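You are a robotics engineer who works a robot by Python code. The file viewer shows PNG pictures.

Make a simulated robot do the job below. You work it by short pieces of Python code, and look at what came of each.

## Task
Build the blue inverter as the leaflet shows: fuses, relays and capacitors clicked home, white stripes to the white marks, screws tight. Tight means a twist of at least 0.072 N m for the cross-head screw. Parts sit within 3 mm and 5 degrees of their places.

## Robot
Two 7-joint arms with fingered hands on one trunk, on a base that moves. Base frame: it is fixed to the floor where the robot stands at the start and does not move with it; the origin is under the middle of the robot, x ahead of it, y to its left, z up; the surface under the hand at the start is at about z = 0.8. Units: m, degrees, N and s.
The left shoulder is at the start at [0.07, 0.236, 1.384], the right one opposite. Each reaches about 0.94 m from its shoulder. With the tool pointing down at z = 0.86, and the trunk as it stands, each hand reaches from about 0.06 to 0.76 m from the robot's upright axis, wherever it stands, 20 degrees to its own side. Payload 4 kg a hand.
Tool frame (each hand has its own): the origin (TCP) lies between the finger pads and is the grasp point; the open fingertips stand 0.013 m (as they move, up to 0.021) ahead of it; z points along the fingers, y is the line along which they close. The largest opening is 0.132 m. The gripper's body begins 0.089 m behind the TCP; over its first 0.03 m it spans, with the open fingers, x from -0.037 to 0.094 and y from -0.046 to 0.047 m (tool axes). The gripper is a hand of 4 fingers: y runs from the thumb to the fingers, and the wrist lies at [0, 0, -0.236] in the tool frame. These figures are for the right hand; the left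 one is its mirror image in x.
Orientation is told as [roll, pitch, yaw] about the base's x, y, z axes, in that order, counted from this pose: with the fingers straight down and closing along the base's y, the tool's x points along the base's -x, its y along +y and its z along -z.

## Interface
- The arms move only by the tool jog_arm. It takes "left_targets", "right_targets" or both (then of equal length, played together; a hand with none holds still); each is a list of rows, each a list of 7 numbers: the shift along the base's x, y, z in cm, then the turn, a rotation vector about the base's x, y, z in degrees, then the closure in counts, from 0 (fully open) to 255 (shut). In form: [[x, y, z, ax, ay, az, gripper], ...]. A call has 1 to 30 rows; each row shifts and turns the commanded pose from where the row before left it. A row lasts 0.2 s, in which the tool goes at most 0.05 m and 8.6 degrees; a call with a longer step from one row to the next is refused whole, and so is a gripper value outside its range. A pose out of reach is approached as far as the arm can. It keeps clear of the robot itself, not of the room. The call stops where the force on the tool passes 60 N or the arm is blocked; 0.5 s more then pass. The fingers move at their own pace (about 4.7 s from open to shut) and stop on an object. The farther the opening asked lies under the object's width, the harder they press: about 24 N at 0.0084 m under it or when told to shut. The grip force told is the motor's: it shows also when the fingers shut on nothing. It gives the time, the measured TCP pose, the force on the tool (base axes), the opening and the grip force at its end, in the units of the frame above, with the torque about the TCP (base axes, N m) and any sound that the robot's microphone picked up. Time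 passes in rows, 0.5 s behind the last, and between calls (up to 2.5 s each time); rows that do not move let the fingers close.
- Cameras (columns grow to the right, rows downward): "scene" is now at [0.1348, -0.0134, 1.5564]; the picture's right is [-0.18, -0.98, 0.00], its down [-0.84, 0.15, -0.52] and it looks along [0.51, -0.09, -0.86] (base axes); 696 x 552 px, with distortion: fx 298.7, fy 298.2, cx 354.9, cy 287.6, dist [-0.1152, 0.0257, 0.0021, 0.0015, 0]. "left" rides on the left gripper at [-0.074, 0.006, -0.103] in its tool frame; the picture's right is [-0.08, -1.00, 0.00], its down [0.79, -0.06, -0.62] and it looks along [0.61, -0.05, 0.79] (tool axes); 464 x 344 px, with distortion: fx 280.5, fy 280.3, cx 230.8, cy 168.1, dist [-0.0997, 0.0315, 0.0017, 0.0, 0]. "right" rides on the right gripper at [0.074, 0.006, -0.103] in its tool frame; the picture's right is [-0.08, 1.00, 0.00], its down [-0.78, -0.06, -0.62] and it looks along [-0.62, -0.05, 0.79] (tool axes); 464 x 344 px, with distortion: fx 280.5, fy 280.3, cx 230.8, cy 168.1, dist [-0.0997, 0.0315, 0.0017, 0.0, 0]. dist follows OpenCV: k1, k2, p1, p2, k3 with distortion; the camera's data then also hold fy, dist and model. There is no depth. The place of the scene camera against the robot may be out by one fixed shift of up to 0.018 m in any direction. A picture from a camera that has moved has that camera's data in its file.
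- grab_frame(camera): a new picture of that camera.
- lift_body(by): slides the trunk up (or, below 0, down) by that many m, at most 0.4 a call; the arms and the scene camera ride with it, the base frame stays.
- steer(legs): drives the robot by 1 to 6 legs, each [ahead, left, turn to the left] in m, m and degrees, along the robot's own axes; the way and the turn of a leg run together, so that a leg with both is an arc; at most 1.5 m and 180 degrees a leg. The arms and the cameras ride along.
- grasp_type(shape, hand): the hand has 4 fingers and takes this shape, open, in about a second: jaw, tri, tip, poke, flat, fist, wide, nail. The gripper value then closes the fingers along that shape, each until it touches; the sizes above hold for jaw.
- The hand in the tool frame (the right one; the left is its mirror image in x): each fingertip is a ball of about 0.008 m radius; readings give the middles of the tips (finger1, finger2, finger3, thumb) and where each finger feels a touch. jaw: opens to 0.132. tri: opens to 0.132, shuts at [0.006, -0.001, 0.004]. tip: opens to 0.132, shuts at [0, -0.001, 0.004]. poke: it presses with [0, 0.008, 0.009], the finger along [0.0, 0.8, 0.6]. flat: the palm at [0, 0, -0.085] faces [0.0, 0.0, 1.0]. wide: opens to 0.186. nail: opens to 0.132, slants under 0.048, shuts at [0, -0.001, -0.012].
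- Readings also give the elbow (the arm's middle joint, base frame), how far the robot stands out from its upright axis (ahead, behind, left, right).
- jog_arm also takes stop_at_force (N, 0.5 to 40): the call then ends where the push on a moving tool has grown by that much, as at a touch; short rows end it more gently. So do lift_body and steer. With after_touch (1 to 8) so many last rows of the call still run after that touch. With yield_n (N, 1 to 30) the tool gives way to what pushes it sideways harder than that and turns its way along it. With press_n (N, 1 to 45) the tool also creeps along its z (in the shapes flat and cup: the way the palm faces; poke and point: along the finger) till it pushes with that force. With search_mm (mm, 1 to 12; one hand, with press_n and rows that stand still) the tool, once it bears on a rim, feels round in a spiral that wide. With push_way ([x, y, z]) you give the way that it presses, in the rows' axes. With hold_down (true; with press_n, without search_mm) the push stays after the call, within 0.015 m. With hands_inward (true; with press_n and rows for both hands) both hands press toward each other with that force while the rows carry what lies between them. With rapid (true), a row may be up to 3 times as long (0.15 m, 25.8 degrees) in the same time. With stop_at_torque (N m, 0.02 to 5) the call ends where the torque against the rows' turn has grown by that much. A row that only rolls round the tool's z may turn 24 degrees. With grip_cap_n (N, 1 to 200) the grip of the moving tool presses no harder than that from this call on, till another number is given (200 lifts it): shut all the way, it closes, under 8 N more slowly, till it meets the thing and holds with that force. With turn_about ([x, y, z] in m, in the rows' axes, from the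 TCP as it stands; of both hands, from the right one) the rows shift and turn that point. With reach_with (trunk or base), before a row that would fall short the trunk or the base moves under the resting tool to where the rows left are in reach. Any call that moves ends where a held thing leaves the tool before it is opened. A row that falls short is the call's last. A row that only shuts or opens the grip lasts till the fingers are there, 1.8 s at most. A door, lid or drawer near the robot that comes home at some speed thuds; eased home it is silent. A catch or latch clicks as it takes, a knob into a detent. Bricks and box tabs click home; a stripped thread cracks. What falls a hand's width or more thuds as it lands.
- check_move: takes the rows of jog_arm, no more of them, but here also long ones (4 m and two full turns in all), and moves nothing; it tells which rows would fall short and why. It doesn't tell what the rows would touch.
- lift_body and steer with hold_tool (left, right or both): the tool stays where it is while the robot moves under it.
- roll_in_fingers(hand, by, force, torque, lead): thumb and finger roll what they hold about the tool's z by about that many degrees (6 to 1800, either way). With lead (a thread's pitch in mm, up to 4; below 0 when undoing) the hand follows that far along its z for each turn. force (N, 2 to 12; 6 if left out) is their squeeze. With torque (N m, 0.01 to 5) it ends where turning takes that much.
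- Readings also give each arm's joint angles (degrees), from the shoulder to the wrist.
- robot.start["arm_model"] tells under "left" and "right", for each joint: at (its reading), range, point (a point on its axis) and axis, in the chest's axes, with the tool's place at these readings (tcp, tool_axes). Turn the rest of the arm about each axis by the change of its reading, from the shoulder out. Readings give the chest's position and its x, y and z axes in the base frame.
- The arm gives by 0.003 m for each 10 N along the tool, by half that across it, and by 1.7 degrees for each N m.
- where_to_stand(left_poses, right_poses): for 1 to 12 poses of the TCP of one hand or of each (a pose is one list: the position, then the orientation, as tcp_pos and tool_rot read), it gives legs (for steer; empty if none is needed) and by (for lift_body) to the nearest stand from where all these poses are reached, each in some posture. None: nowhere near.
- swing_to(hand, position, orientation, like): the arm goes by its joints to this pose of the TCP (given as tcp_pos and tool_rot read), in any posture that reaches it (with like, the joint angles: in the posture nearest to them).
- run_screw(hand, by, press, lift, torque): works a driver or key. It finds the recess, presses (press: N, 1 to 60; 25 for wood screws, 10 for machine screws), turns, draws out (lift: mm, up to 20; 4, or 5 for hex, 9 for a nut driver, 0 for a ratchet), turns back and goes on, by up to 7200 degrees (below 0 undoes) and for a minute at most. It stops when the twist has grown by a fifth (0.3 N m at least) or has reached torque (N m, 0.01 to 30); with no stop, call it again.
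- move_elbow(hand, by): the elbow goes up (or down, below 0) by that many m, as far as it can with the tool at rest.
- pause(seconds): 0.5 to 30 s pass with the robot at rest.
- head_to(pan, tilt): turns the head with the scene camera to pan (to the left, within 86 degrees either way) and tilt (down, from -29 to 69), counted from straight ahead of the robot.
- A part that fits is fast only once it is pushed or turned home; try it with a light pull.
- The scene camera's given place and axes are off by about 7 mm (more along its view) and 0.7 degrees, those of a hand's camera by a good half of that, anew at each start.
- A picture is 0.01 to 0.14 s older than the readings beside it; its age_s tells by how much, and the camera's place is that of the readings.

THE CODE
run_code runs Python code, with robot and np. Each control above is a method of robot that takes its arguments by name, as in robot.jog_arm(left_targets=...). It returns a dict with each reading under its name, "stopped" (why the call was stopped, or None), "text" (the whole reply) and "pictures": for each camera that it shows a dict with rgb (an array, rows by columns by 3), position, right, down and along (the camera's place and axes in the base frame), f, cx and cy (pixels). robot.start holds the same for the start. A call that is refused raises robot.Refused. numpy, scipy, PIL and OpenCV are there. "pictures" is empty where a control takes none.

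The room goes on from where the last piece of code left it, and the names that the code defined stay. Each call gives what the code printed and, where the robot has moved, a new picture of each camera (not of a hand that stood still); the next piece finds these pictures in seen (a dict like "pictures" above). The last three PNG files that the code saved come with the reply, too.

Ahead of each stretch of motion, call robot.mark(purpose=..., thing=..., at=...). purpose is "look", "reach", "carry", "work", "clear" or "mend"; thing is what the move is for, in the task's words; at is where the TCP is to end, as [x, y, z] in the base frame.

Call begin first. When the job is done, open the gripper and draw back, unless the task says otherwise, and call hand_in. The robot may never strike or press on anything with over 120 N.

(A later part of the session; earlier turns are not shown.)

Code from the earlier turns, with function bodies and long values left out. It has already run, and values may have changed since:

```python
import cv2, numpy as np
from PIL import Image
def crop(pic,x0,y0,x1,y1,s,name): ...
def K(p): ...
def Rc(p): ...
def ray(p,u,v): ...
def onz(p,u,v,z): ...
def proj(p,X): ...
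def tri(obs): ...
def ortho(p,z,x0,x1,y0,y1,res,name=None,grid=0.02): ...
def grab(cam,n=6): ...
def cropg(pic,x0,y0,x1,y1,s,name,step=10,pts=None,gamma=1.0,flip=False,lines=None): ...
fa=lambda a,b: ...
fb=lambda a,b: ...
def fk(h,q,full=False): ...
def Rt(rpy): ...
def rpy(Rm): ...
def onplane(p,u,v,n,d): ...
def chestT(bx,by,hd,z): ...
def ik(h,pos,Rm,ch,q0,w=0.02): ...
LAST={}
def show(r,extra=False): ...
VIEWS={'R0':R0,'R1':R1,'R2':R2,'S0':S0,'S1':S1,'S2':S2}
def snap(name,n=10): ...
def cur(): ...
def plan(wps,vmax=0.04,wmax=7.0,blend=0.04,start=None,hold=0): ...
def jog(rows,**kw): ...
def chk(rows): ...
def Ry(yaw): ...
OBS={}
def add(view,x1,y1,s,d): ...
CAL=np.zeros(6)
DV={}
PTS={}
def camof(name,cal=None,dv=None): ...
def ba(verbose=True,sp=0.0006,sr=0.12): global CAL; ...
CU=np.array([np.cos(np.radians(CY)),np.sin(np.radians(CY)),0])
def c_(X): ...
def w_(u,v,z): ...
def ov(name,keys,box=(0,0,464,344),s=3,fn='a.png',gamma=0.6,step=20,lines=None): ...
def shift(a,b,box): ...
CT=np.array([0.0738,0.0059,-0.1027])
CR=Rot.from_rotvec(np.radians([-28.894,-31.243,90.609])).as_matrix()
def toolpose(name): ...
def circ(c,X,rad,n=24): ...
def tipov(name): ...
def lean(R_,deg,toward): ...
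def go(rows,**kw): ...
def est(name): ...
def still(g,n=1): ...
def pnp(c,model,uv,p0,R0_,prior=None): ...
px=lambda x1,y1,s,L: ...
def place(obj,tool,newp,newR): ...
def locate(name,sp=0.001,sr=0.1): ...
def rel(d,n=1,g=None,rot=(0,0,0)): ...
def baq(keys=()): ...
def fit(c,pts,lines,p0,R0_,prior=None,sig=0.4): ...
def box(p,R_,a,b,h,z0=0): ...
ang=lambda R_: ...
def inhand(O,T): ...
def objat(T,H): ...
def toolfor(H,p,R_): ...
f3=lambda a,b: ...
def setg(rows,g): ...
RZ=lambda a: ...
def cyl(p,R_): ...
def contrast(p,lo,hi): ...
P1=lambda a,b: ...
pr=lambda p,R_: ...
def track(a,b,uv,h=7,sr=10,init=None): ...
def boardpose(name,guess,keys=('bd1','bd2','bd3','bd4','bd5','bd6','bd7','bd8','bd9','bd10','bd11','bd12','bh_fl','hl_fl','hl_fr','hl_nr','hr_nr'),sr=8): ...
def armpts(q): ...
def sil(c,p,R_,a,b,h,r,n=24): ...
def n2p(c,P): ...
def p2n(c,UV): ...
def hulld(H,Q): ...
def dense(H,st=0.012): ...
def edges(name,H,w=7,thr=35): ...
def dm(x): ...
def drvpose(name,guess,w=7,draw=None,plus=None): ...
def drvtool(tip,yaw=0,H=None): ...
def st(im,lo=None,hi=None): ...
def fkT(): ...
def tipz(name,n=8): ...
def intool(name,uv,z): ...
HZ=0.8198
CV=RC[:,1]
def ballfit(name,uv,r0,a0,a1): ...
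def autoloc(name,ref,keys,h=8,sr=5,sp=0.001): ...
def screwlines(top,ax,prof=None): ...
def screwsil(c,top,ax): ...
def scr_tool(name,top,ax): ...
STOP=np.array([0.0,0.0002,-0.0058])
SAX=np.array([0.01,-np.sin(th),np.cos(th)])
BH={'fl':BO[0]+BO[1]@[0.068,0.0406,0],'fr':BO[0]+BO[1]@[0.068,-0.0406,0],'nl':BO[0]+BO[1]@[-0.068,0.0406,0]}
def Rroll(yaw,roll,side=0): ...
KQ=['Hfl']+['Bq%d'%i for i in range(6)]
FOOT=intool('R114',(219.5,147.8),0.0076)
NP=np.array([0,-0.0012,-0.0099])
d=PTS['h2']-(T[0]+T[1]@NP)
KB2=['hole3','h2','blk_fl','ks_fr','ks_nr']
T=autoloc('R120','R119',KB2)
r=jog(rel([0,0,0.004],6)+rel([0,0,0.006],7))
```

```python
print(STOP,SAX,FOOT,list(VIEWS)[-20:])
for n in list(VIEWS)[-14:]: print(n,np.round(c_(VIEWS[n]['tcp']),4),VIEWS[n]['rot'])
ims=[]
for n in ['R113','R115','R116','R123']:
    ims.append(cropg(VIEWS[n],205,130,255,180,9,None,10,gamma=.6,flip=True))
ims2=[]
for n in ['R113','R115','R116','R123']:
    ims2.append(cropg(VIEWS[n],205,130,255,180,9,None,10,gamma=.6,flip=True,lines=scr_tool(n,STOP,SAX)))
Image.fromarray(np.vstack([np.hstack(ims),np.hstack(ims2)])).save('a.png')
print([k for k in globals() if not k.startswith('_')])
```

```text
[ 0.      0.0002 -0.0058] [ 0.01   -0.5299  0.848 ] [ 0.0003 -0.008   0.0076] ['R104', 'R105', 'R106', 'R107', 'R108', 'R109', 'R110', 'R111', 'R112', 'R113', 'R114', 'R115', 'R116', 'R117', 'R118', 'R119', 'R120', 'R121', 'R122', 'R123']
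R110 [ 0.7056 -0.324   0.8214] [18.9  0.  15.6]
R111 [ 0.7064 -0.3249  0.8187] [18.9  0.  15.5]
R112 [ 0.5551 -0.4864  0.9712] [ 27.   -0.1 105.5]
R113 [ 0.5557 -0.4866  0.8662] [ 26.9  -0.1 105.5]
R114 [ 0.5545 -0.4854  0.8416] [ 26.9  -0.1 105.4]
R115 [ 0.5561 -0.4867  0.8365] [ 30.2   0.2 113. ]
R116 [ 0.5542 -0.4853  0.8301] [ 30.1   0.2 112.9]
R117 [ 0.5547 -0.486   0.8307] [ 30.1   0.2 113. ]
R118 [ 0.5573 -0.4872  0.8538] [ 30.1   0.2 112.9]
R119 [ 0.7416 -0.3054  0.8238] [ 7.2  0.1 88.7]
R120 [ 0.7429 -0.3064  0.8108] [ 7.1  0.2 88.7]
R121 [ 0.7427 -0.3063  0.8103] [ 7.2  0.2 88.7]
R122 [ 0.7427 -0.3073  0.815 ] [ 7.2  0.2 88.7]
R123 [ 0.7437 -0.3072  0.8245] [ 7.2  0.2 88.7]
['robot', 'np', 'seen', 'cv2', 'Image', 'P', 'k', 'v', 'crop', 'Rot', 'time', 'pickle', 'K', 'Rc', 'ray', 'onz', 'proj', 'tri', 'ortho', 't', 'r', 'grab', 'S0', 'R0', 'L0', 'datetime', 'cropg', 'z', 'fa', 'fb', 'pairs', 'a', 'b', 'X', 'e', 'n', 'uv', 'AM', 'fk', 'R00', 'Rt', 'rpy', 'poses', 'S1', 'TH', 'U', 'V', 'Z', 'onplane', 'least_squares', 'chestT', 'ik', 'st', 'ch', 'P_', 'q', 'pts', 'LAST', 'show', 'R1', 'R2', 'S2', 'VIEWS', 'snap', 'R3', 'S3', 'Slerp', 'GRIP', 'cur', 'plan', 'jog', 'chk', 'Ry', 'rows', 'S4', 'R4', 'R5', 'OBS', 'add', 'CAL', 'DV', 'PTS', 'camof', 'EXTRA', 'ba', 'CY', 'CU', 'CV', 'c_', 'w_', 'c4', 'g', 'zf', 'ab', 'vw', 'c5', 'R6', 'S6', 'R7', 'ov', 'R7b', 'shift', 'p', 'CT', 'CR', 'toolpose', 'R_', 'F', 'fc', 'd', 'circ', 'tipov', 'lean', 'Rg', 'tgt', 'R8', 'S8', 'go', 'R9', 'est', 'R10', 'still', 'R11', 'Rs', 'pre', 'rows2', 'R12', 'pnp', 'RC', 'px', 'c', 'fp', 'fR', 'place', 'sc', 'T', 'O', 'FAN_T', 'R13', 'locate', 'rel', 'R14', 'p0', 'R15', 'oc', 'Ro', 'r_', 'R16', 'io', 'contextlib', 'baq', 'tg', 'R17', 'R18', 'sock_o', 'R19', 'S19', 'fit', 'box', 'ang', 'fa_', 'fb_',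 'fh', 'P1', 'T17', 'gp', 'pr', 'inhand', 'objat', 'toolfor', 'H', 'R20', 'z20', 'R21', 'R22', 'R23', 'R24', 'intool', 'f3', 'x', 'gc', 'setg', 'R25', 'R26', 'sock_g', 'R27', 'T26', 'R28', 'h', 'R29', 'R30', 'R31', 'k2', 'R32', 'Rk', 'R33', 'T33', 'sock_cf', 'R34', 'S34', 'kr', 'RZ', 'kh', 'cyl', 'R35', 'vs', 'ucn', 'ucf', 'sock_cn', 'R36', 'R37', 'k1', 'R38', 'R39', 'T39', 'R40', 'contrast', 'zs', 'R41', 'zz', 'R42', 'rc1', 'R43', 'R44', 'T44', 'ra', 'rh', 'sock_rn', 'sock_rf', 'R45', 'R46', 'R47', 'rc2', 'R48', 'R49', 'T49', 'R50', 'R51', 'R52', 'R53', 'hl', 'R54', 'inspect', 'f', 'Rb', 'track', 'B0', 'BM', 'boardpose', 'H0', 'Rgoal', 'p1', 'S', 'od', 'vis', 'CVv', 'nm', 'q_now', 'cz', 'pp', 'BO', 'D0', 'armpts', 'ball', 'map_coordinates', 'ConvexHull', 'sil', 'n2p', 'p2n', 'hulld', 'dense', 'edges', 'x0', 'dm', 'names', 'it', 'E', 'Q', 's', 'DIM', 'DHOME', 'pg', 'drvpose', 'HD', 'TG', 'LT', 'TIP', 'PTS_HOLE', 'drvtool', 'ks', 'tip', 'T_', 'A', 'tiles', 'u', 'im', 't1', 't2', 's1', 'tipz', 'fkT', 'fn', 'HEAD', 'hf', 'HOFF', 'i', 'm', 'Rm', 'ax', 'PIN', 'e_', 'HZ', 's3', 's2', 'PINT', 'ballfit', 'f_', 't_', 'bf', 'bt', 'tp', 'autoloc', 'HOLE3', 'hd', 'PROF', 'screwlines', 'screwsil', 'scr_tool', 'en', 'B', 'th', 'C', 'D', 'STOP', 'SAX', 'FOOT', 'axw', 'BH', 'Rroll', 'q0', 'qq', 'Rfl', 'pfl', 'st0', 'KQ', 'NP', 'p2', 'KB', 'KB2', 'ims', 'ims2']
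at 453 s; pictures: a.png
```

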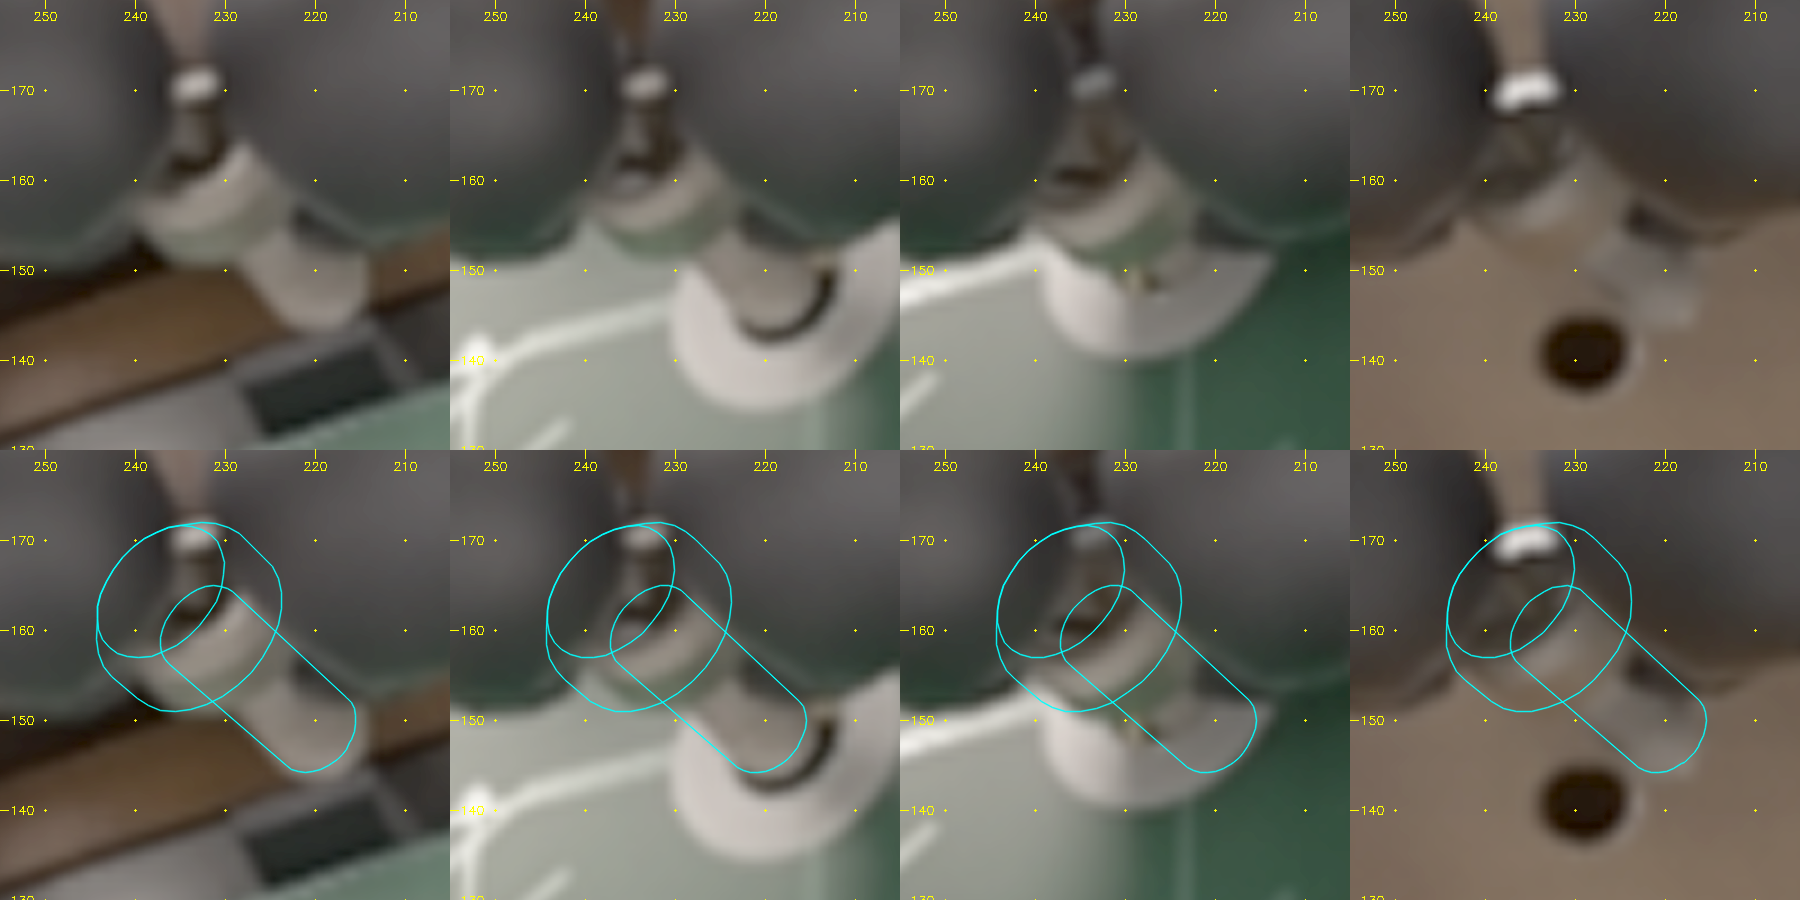

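```python
FOOT=intool('R123',(220.8,148.6),0.0076); print(FOOT)
Rfr=Rroll(90.5,30,-4)
pfr=PTS['Hfr']-Rfr@FOOT; print(np.round(c_(pfr),4))
p0,R0_=cur()
rows=plan([(p0+[0,0,0.03],None,None),(w_(0.70,-0.37,0.93),Rroll(90,16),None),(pfr+[0,0,0.11]+0.012*CU+0.01*CV,Rfr,None),(pfr+[0,0,0.075],Rfr,None)],vmax=0.025,wmax=4,blend=0.04)
print(len(rows)); r=go(rows)
snap('R124'); ov('R124',['Hfl','Hfr','Hnl']+list(KQ),s=3)
print(KQ)
```

```text
[-0.0002 -0.0074  0.0076]
[ 0.5568 -0.5657  0.8372]
18
t 457.3 stop None | tcp [0.686, -0.398, 0.9138] [29.6, 3.9, 90.5] F [0.2, -0.6, -0.5] T [-0.01, 0.0, 0.02] open 0.0015 gf 6.2
   q [-48.4, 110.8, -59.3, 45.5, -9.4, 80.7, -46.1] elbow [0.5698, -0.1492, 1.2666] v -0.289 chest [0.0599, 0.1447, 1.2113]
   >> right_touch: [-, [0.001, 0.0026, -0.0033], -, [0.0015, -0.0049, -0.0081]]
   >> right joints allow a turn about the tool's z of: [250.0, -180.0]
   >> stops so far: 1
['Hfl', 'Bq0', 'Bq1', 'Bq2', 'Bq3', 'Bq4', 'Bq5']
at 457 s; pictures: scene, right, a.png
```

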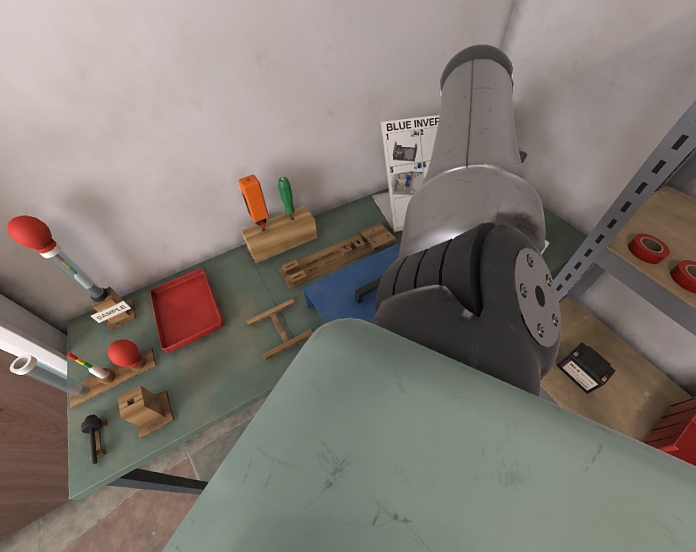

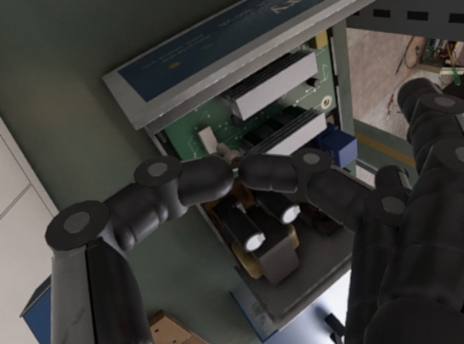

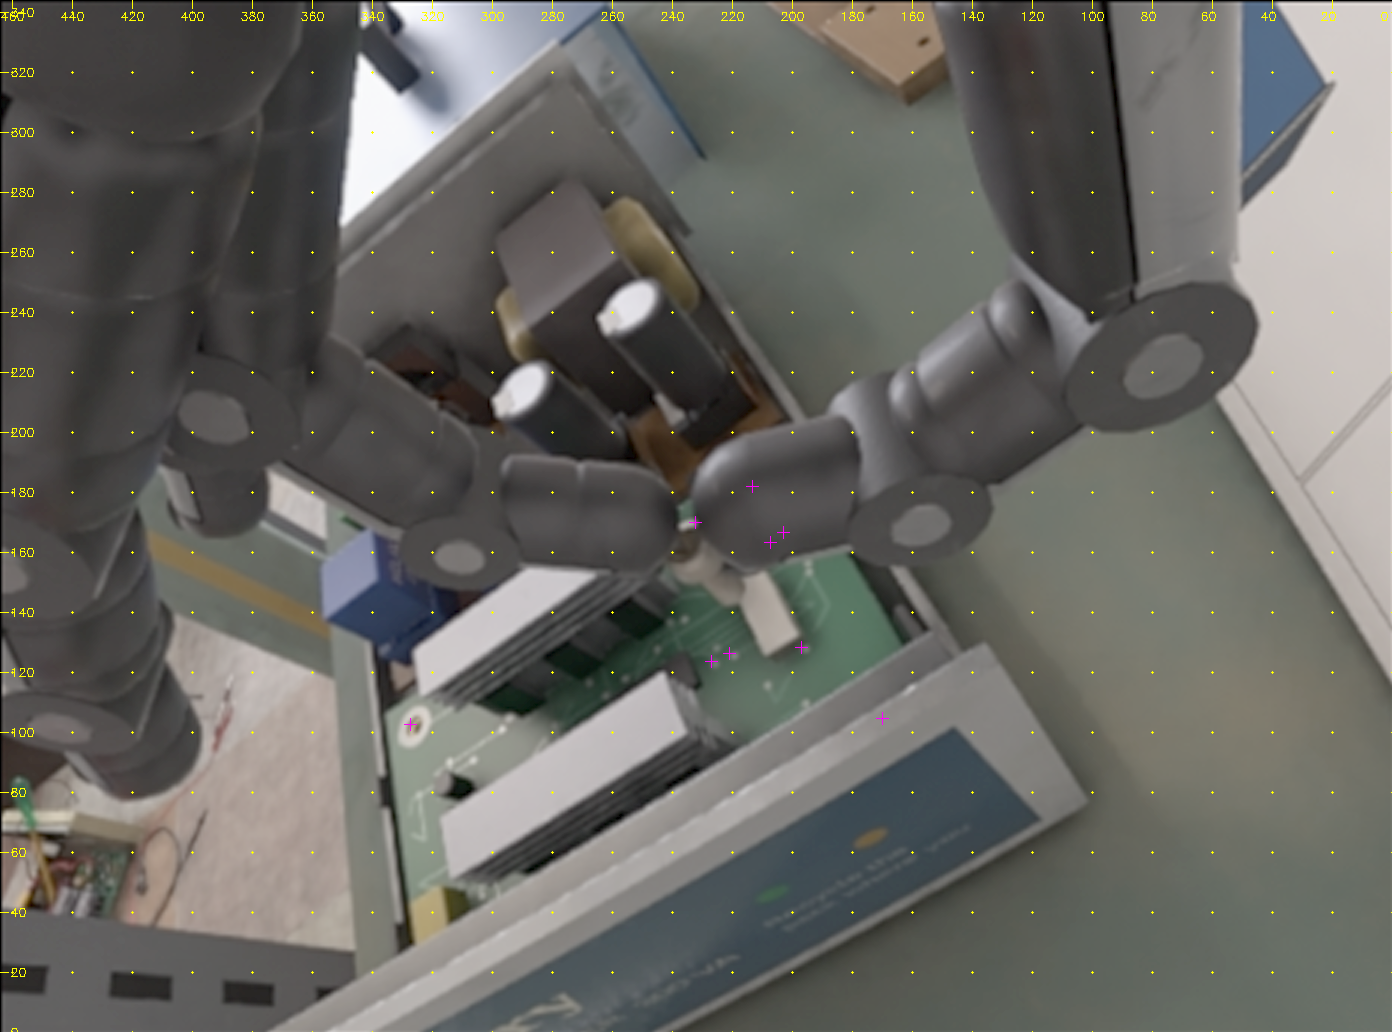

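```python
BK=[k for k in PTS if k.startswith('B') or k.startswith('H')]
for k in BK: print(k,np.round(c_(PTS[k]),4),[v for v,kk in OBS if kk==k])
for n in ['R114','R115','R116','R117']:
    T=toolpose(n); print(n,n in DV,np.round(T[1].T@(PTS['Hfl']-T[0]),4),np.round(STOP+SAX*((T[1].T@(PTS['Hfl']-T[0])-STOP)@SAX),4))
print([v for v in DV], CAL)
ov('R124',BK,(150,20,350,180),7,'a.png')
```

```text
Bbd1 [ 0.4448 -0.4897  0.8266] []
Bbd2 [ 0.4428 -0.4885  0.8266] []
Bbd3 [ 0.4434 -0.5105  0.8266] []
Bbd4 [ 0.4594 -0.5228  0.8267] []
Bbd5 [ 0.4552 -0.5269  0.8267] []
Bbd6 [ 0.4552 -0.5401  0.8267] []
Bbd7 [ 0.4698 -0.5363  0.8267] []
Bbd8 [ 0.4375 -0.5508  0.8267] []
Bbd9 [ 0.456  -0.5068  0.8267] []
Bbd10 [ 0.4741 -0.5164  0.8267] []
Bbd11 [ 0.4344 -0.5058  0.8266] []
Bbd12 [ 0.4294 -0.5371  0.8267] []
Bhl_nl [ 0.4568 -0.4922  0.8606] []
Bhl_nr [ 0.4567 -0.5087  0.8607] []
Bhr_nr [ 0.457  -0.561   0.8607] []
Bbh_fl [ 0.5591 -0.4856  0.8268] []
Bb_fl [ 0.5706 -0.4742  0.8268] ['R113']
Bhl_fl [ 0.5255 -0.4922  0.8607] ['R113']
Bhl_fr [ 0.5254 -0.5086  0.8608] ['R113']
Bbd13 [ 0.4974 -0.4855  0.8267] []
Bbd14 [ 0.4888 -0.4804  0.8267] []
Hfl [ 0.5591 -0.4857  0.8268] ['R113', 'R114']
Hfr [ 0.5592 -0.5669  0.8269] []
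Hnl [ 0.4231 -0.4858  0.8266] []
Bq0 [ 0.5391 -0.4848  0.8268] ['R113', 'R114', 'R115', 'R118']
Bq1 [ 0.5557 -0.5063  0.8268] ['R113', 'R114']
Bq2 [ 0.5604 -0.5059  0.8268] ['R113', 'R114']
Bq3 [ 0.5321 -0.5292  0.8268] ['R113', 'R114']
Bq4 [ 0.5264 -0.5281  0.8268] ['R113', 'R114', 'R115', 'R116', 'R118', 'R117']
Bq5 [ 0.5499 -0.5393  0.8268] ['R113', 'R114', 'R115', 'R116', 'R118', 'R117']
R114 True [ 0.0008 -0.0099  0.0126] [ 0.0002 -0.0109  0.012 ]
R115 True [-0.     -0.0088  0.0083] [ 0.0002 -0.0087  0.0084]
R116 True [ 0.0005 -0.0046  0.0024] [ 0.0001 -0.0048  0.0023]
R117 True [ 0.0009 -0.005   0.0037] [ 0.0001 -0.0055  0.0033]
['R0', 'R2', 'R3', 'R4', 'R5', 'R6', 'R7', 'R12', 'R8', 'R13', 'R14', 'R15', 'R16', 'R17', 'R20', 'R21', 'R22', 'R25', 'R26', 'R28', 'R32', 'R33', 'R34', 'R35', 'R38', 'R39', 'R40', 'R43', 'R44', 'R45', 'R46', 'R48', 'R49', 'R50', 'R54', 'R55', 'R58', 'R59', 'R60', 'R66', 'R68', 'R69', 'R77', 'R78', 'R81', 'R87', 'R88', 'R92', 'R93', 'R94', 'R97', 'R102', 'R104', 'R107', 'R108', 'R109', 'R111', 'R113', 'R114', 'R115', 'R116', 'R118', 'R117', 'R119', 'R120'] [-0.0031 -0.0006 -0.0009 -0.0065  0.0026  0.0012]
at 457 s; pictures: a.png
```

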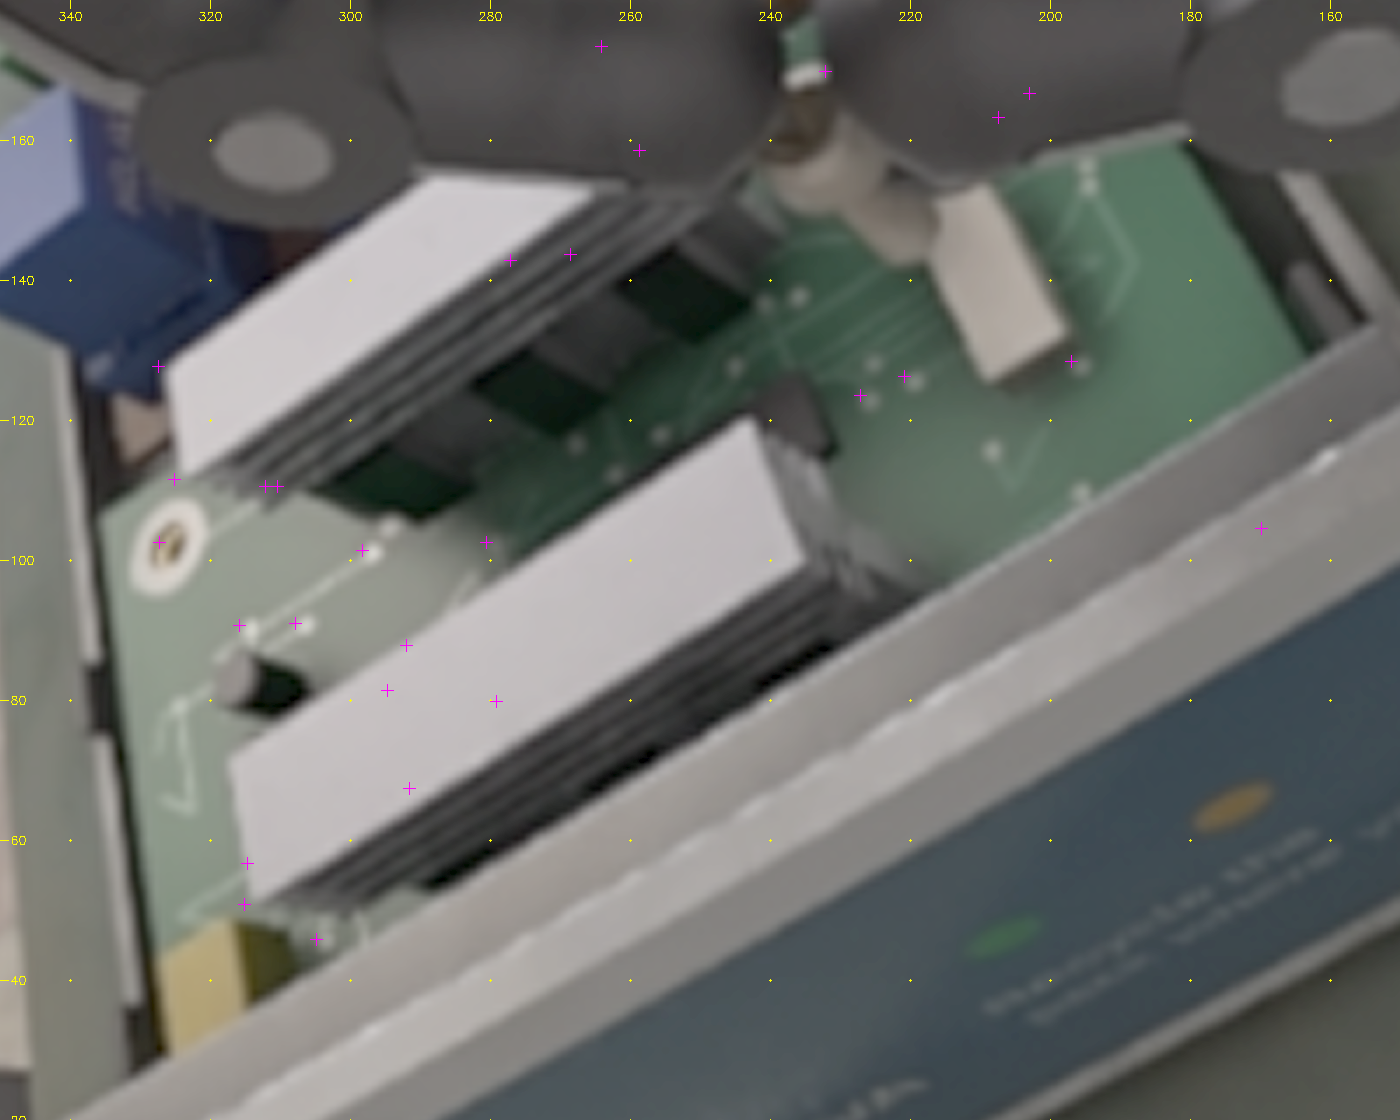

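```python
add('R124',350,180,7,{'Hnl':(169,546),'Bbd11':(249,629),'Bbd3':(305,627),'Bbd9':(372,553),'Bq4':(870,400),'Bq3':(915,381),'Bq5':(1082,366),'Bhl_nl':(166,370),'Bhl_nr':(183,481),'Bhr_nr':(253,907),'Bbd8':(324,941)})
T=locate('R124'); print(np.round(c_(T[0]),4),np.round(c_(camof('R124')['position']),4))
ov('R112',BK,s=3,fn='a.png'); ov('R113',BK,s=3,fn='b.png')
# what the camera will see at the end
def fake(p,R_):
    c=dict(VIEWS['R124']); Rc_=R_@CR; c['position']=p+R_@CT; c['right'],c['down'],c['along']=Rc_.T; return camof(c)
for dz in [0.075,0.05,0.03,0.015,0.002]:
    c=fake(pfr+[0,0,dz],Rfr)
    print(dz,np.round(c_(c['position']),3),np.round(proj(c,[w_(0.586,-0.602,0.901),w_(0.586,-0.602,0.80),w_(0.558,-0.437,0.869),w_(0.5183,-0.437,0.869),w_(0.4568,-0.4922,0.8606),w_(0.54,-0.602,0.86)])).tolist())
```

```text
R124 located [-0.6  0.4  0.6] [0.06 0.04 0.04] rms 0.16 vs tcp reading [1.3 1.3 1.6]
[ 0.5563 -0.5659  0.9154] [ 0.5852 -0.6448  1.0114]
0.075 [ 0.586 -0.645  1.008] [[132.0, 119.0], [99.0, 72.0], [257.0, 243.0], [292.0, 216.0], [328.0, 128.0], [190.0, 49.0]]
0.05 [ 0.586 -0.645  0.983] [[149.0, 144.0], [104.0, 80.0], [275.0, 263.0], [311.0, 233.0], [352.0, 139.0], [211.0, 56.0]]
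0.03 [ 0.586 -0.645  0.963] [[169.0, 173.0], [109.0, 87.0], [290.0, 281.0], [329.0, 249.0], [374.0, 150.0], [232.0, 63.0]]
0.015 [ 0.586 -0.645  0.948] [[192.0, 205.0], [114.0, 94.0], [304.0, 296.0], [344.0, 262.0], [392.0, 159.0], [253.0, 70.0]]
0.002 [ 0.586 -0.645  0.935] [[219.0, 242.0], [119.0, 100.0], [316.0, 310.0], [357.0, 274.0], [410.0, 167.0], [274.0, 77.0]]
at 457 s; pictures: a.png, b.png
```

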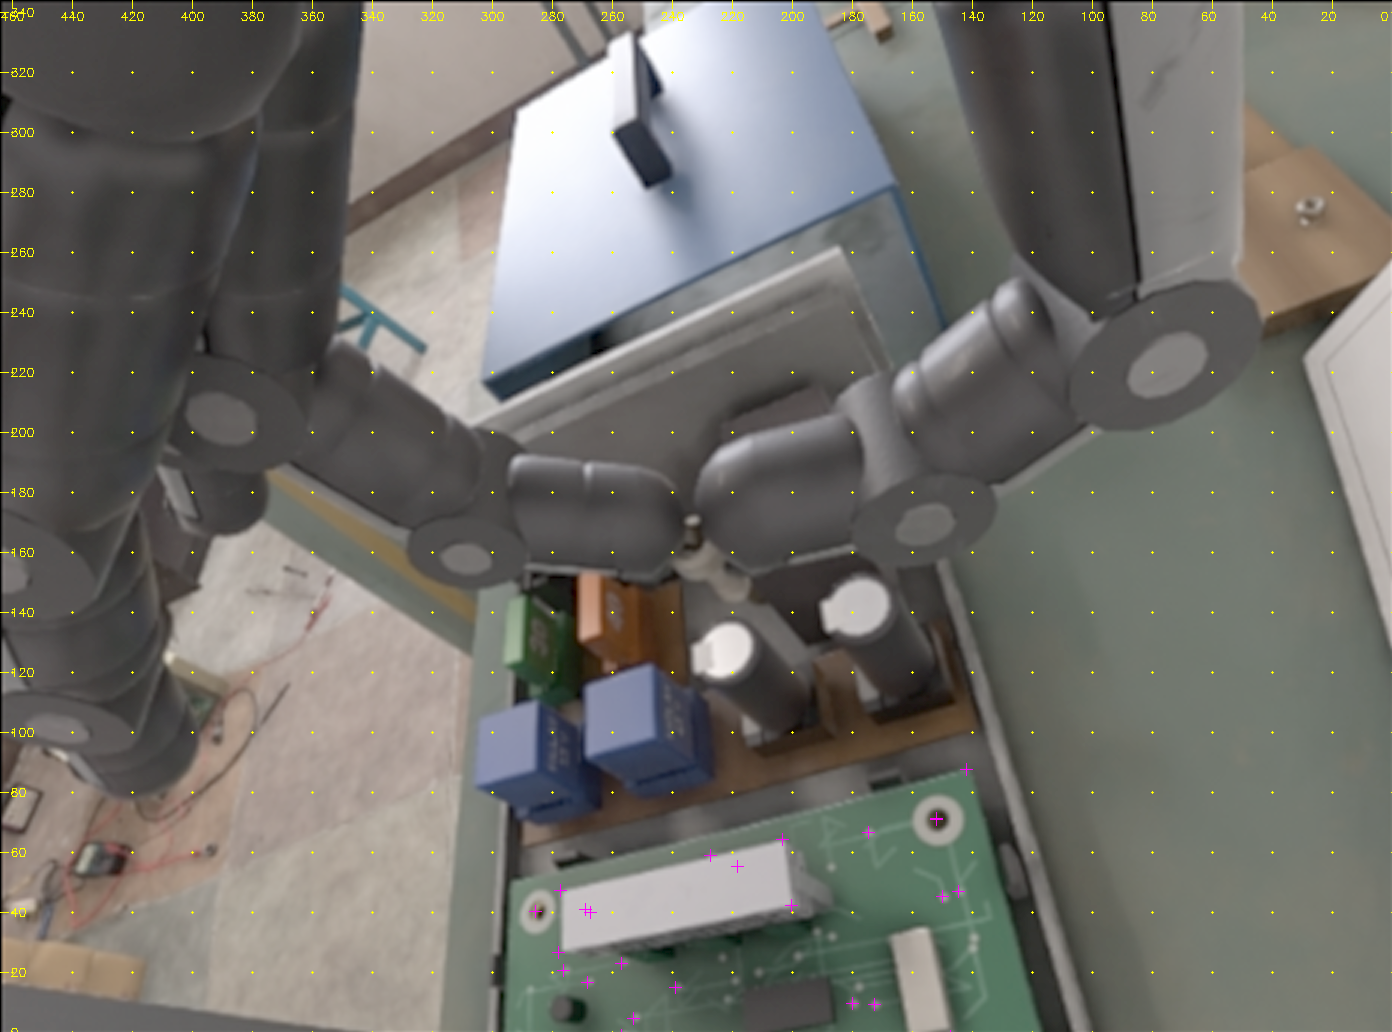

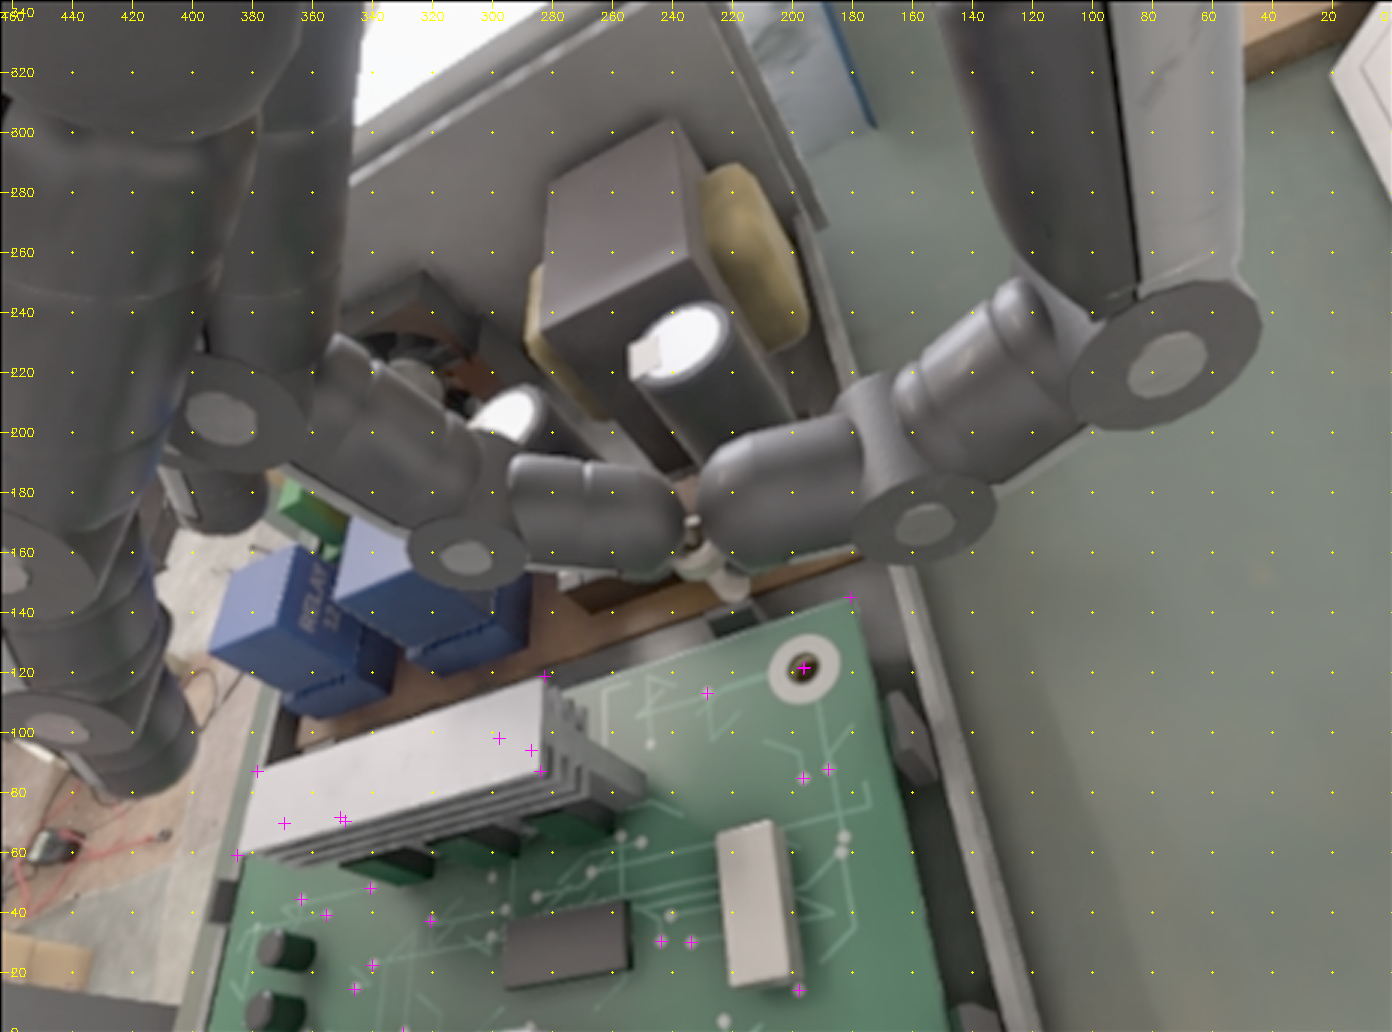

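```python
T=toolpose('R124')
d=pfr+[0,0,0.035]-T[0]; print(d)
r=jog(rel(d,9),stop_at_force=2.5)
snap('R125'); ov('R125',BK,s=3,fn='a.png')
```

```text
[ 0.0004  0.0003 -0.0433]
t 459.4 stop None | tcp [0.6863, -0.3963, 0.8696] [29.7, 3.9, 90.5] F [0.5, 0.1, -0.6] T [0.0, -0.01, 0.02] open 0.0014 gf 6.4
   q [-60.2, 107.1, -48.1, 41.9, -6.0, 79.3, -41.9] elbow [0.5695, -0.1574, 1.234] v -0.297 chest [0.0599, 0.1446, 1.2112]
   >> right_touch: [-, [0.0018, 0.0028, -0.0038], -, [0.0025, -0.0046, -0.0079]]
   >> right joints allow a turn about the tool's z of: [230.0, -160.0]
   >> stops so far: 1
at 459 s; pictures: scene, right, a.png
```

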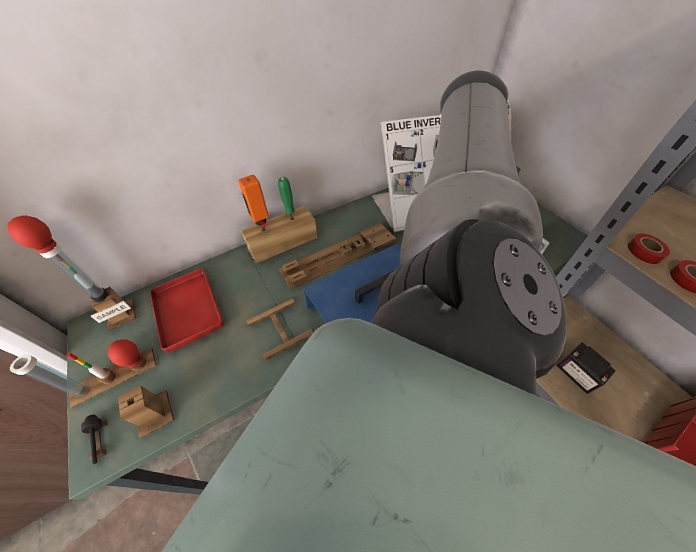

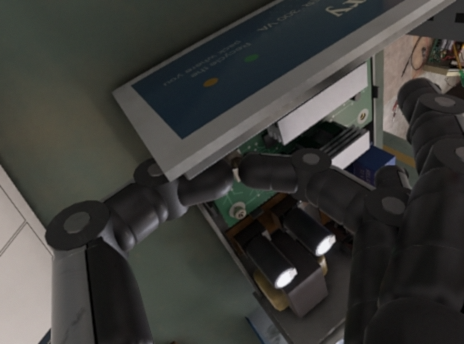

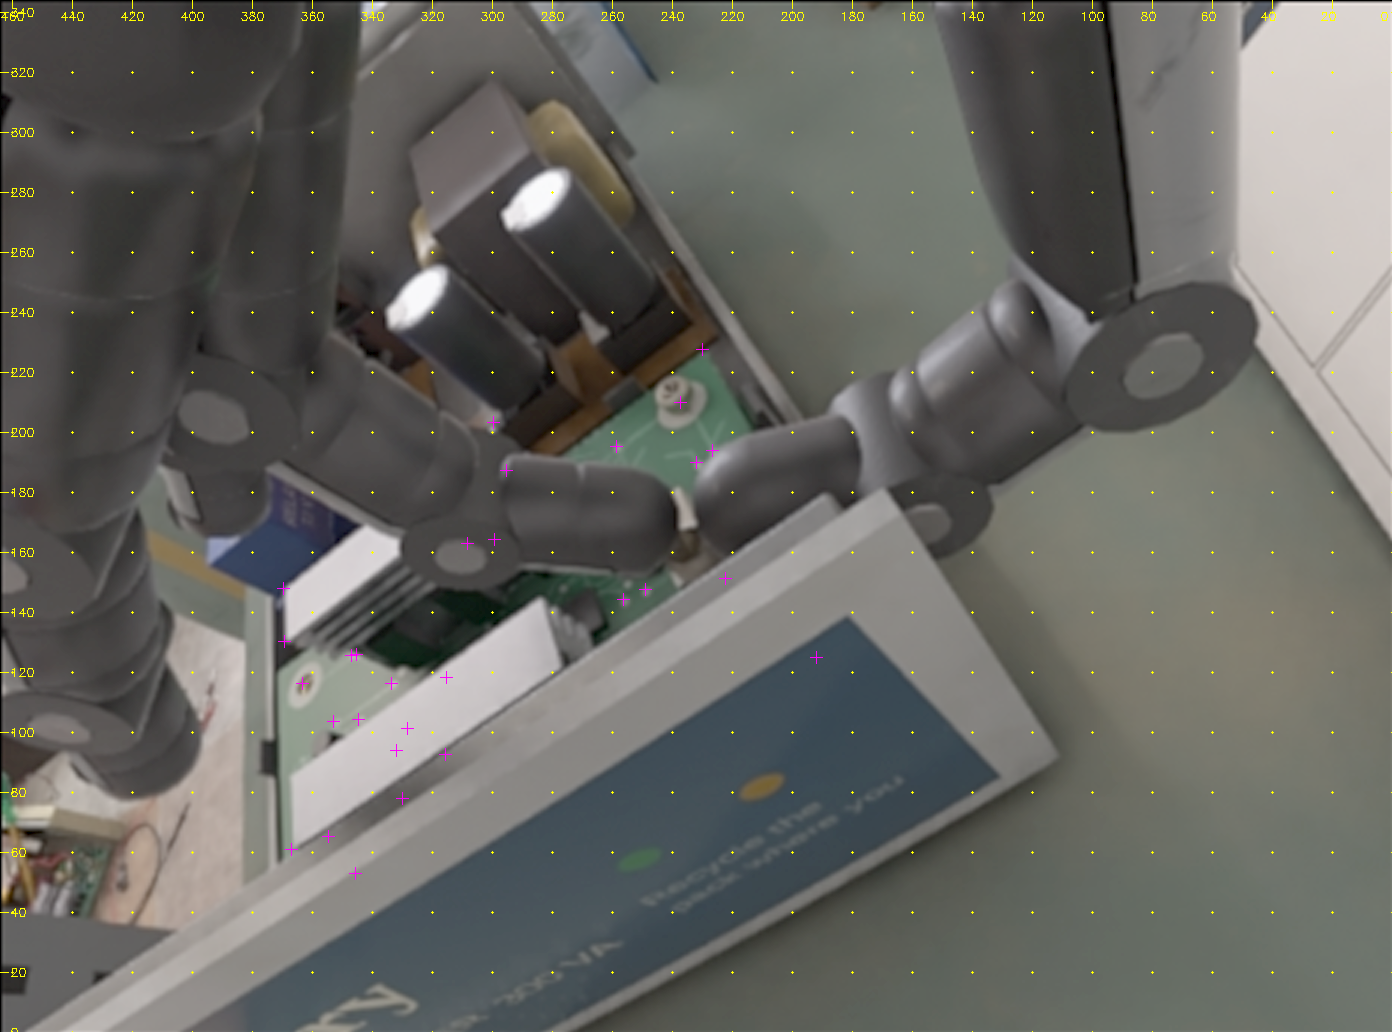

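```python
ov('R125',BK,(200,60,400,240),7,'a.png')
ov('R125',[],(100,30,280,190),7,'b.png')
ov('R124',[],(90,20,250,140),7,'c.png')
```

```text
at 459 s; pictures: a.png, b.png, c.png
```

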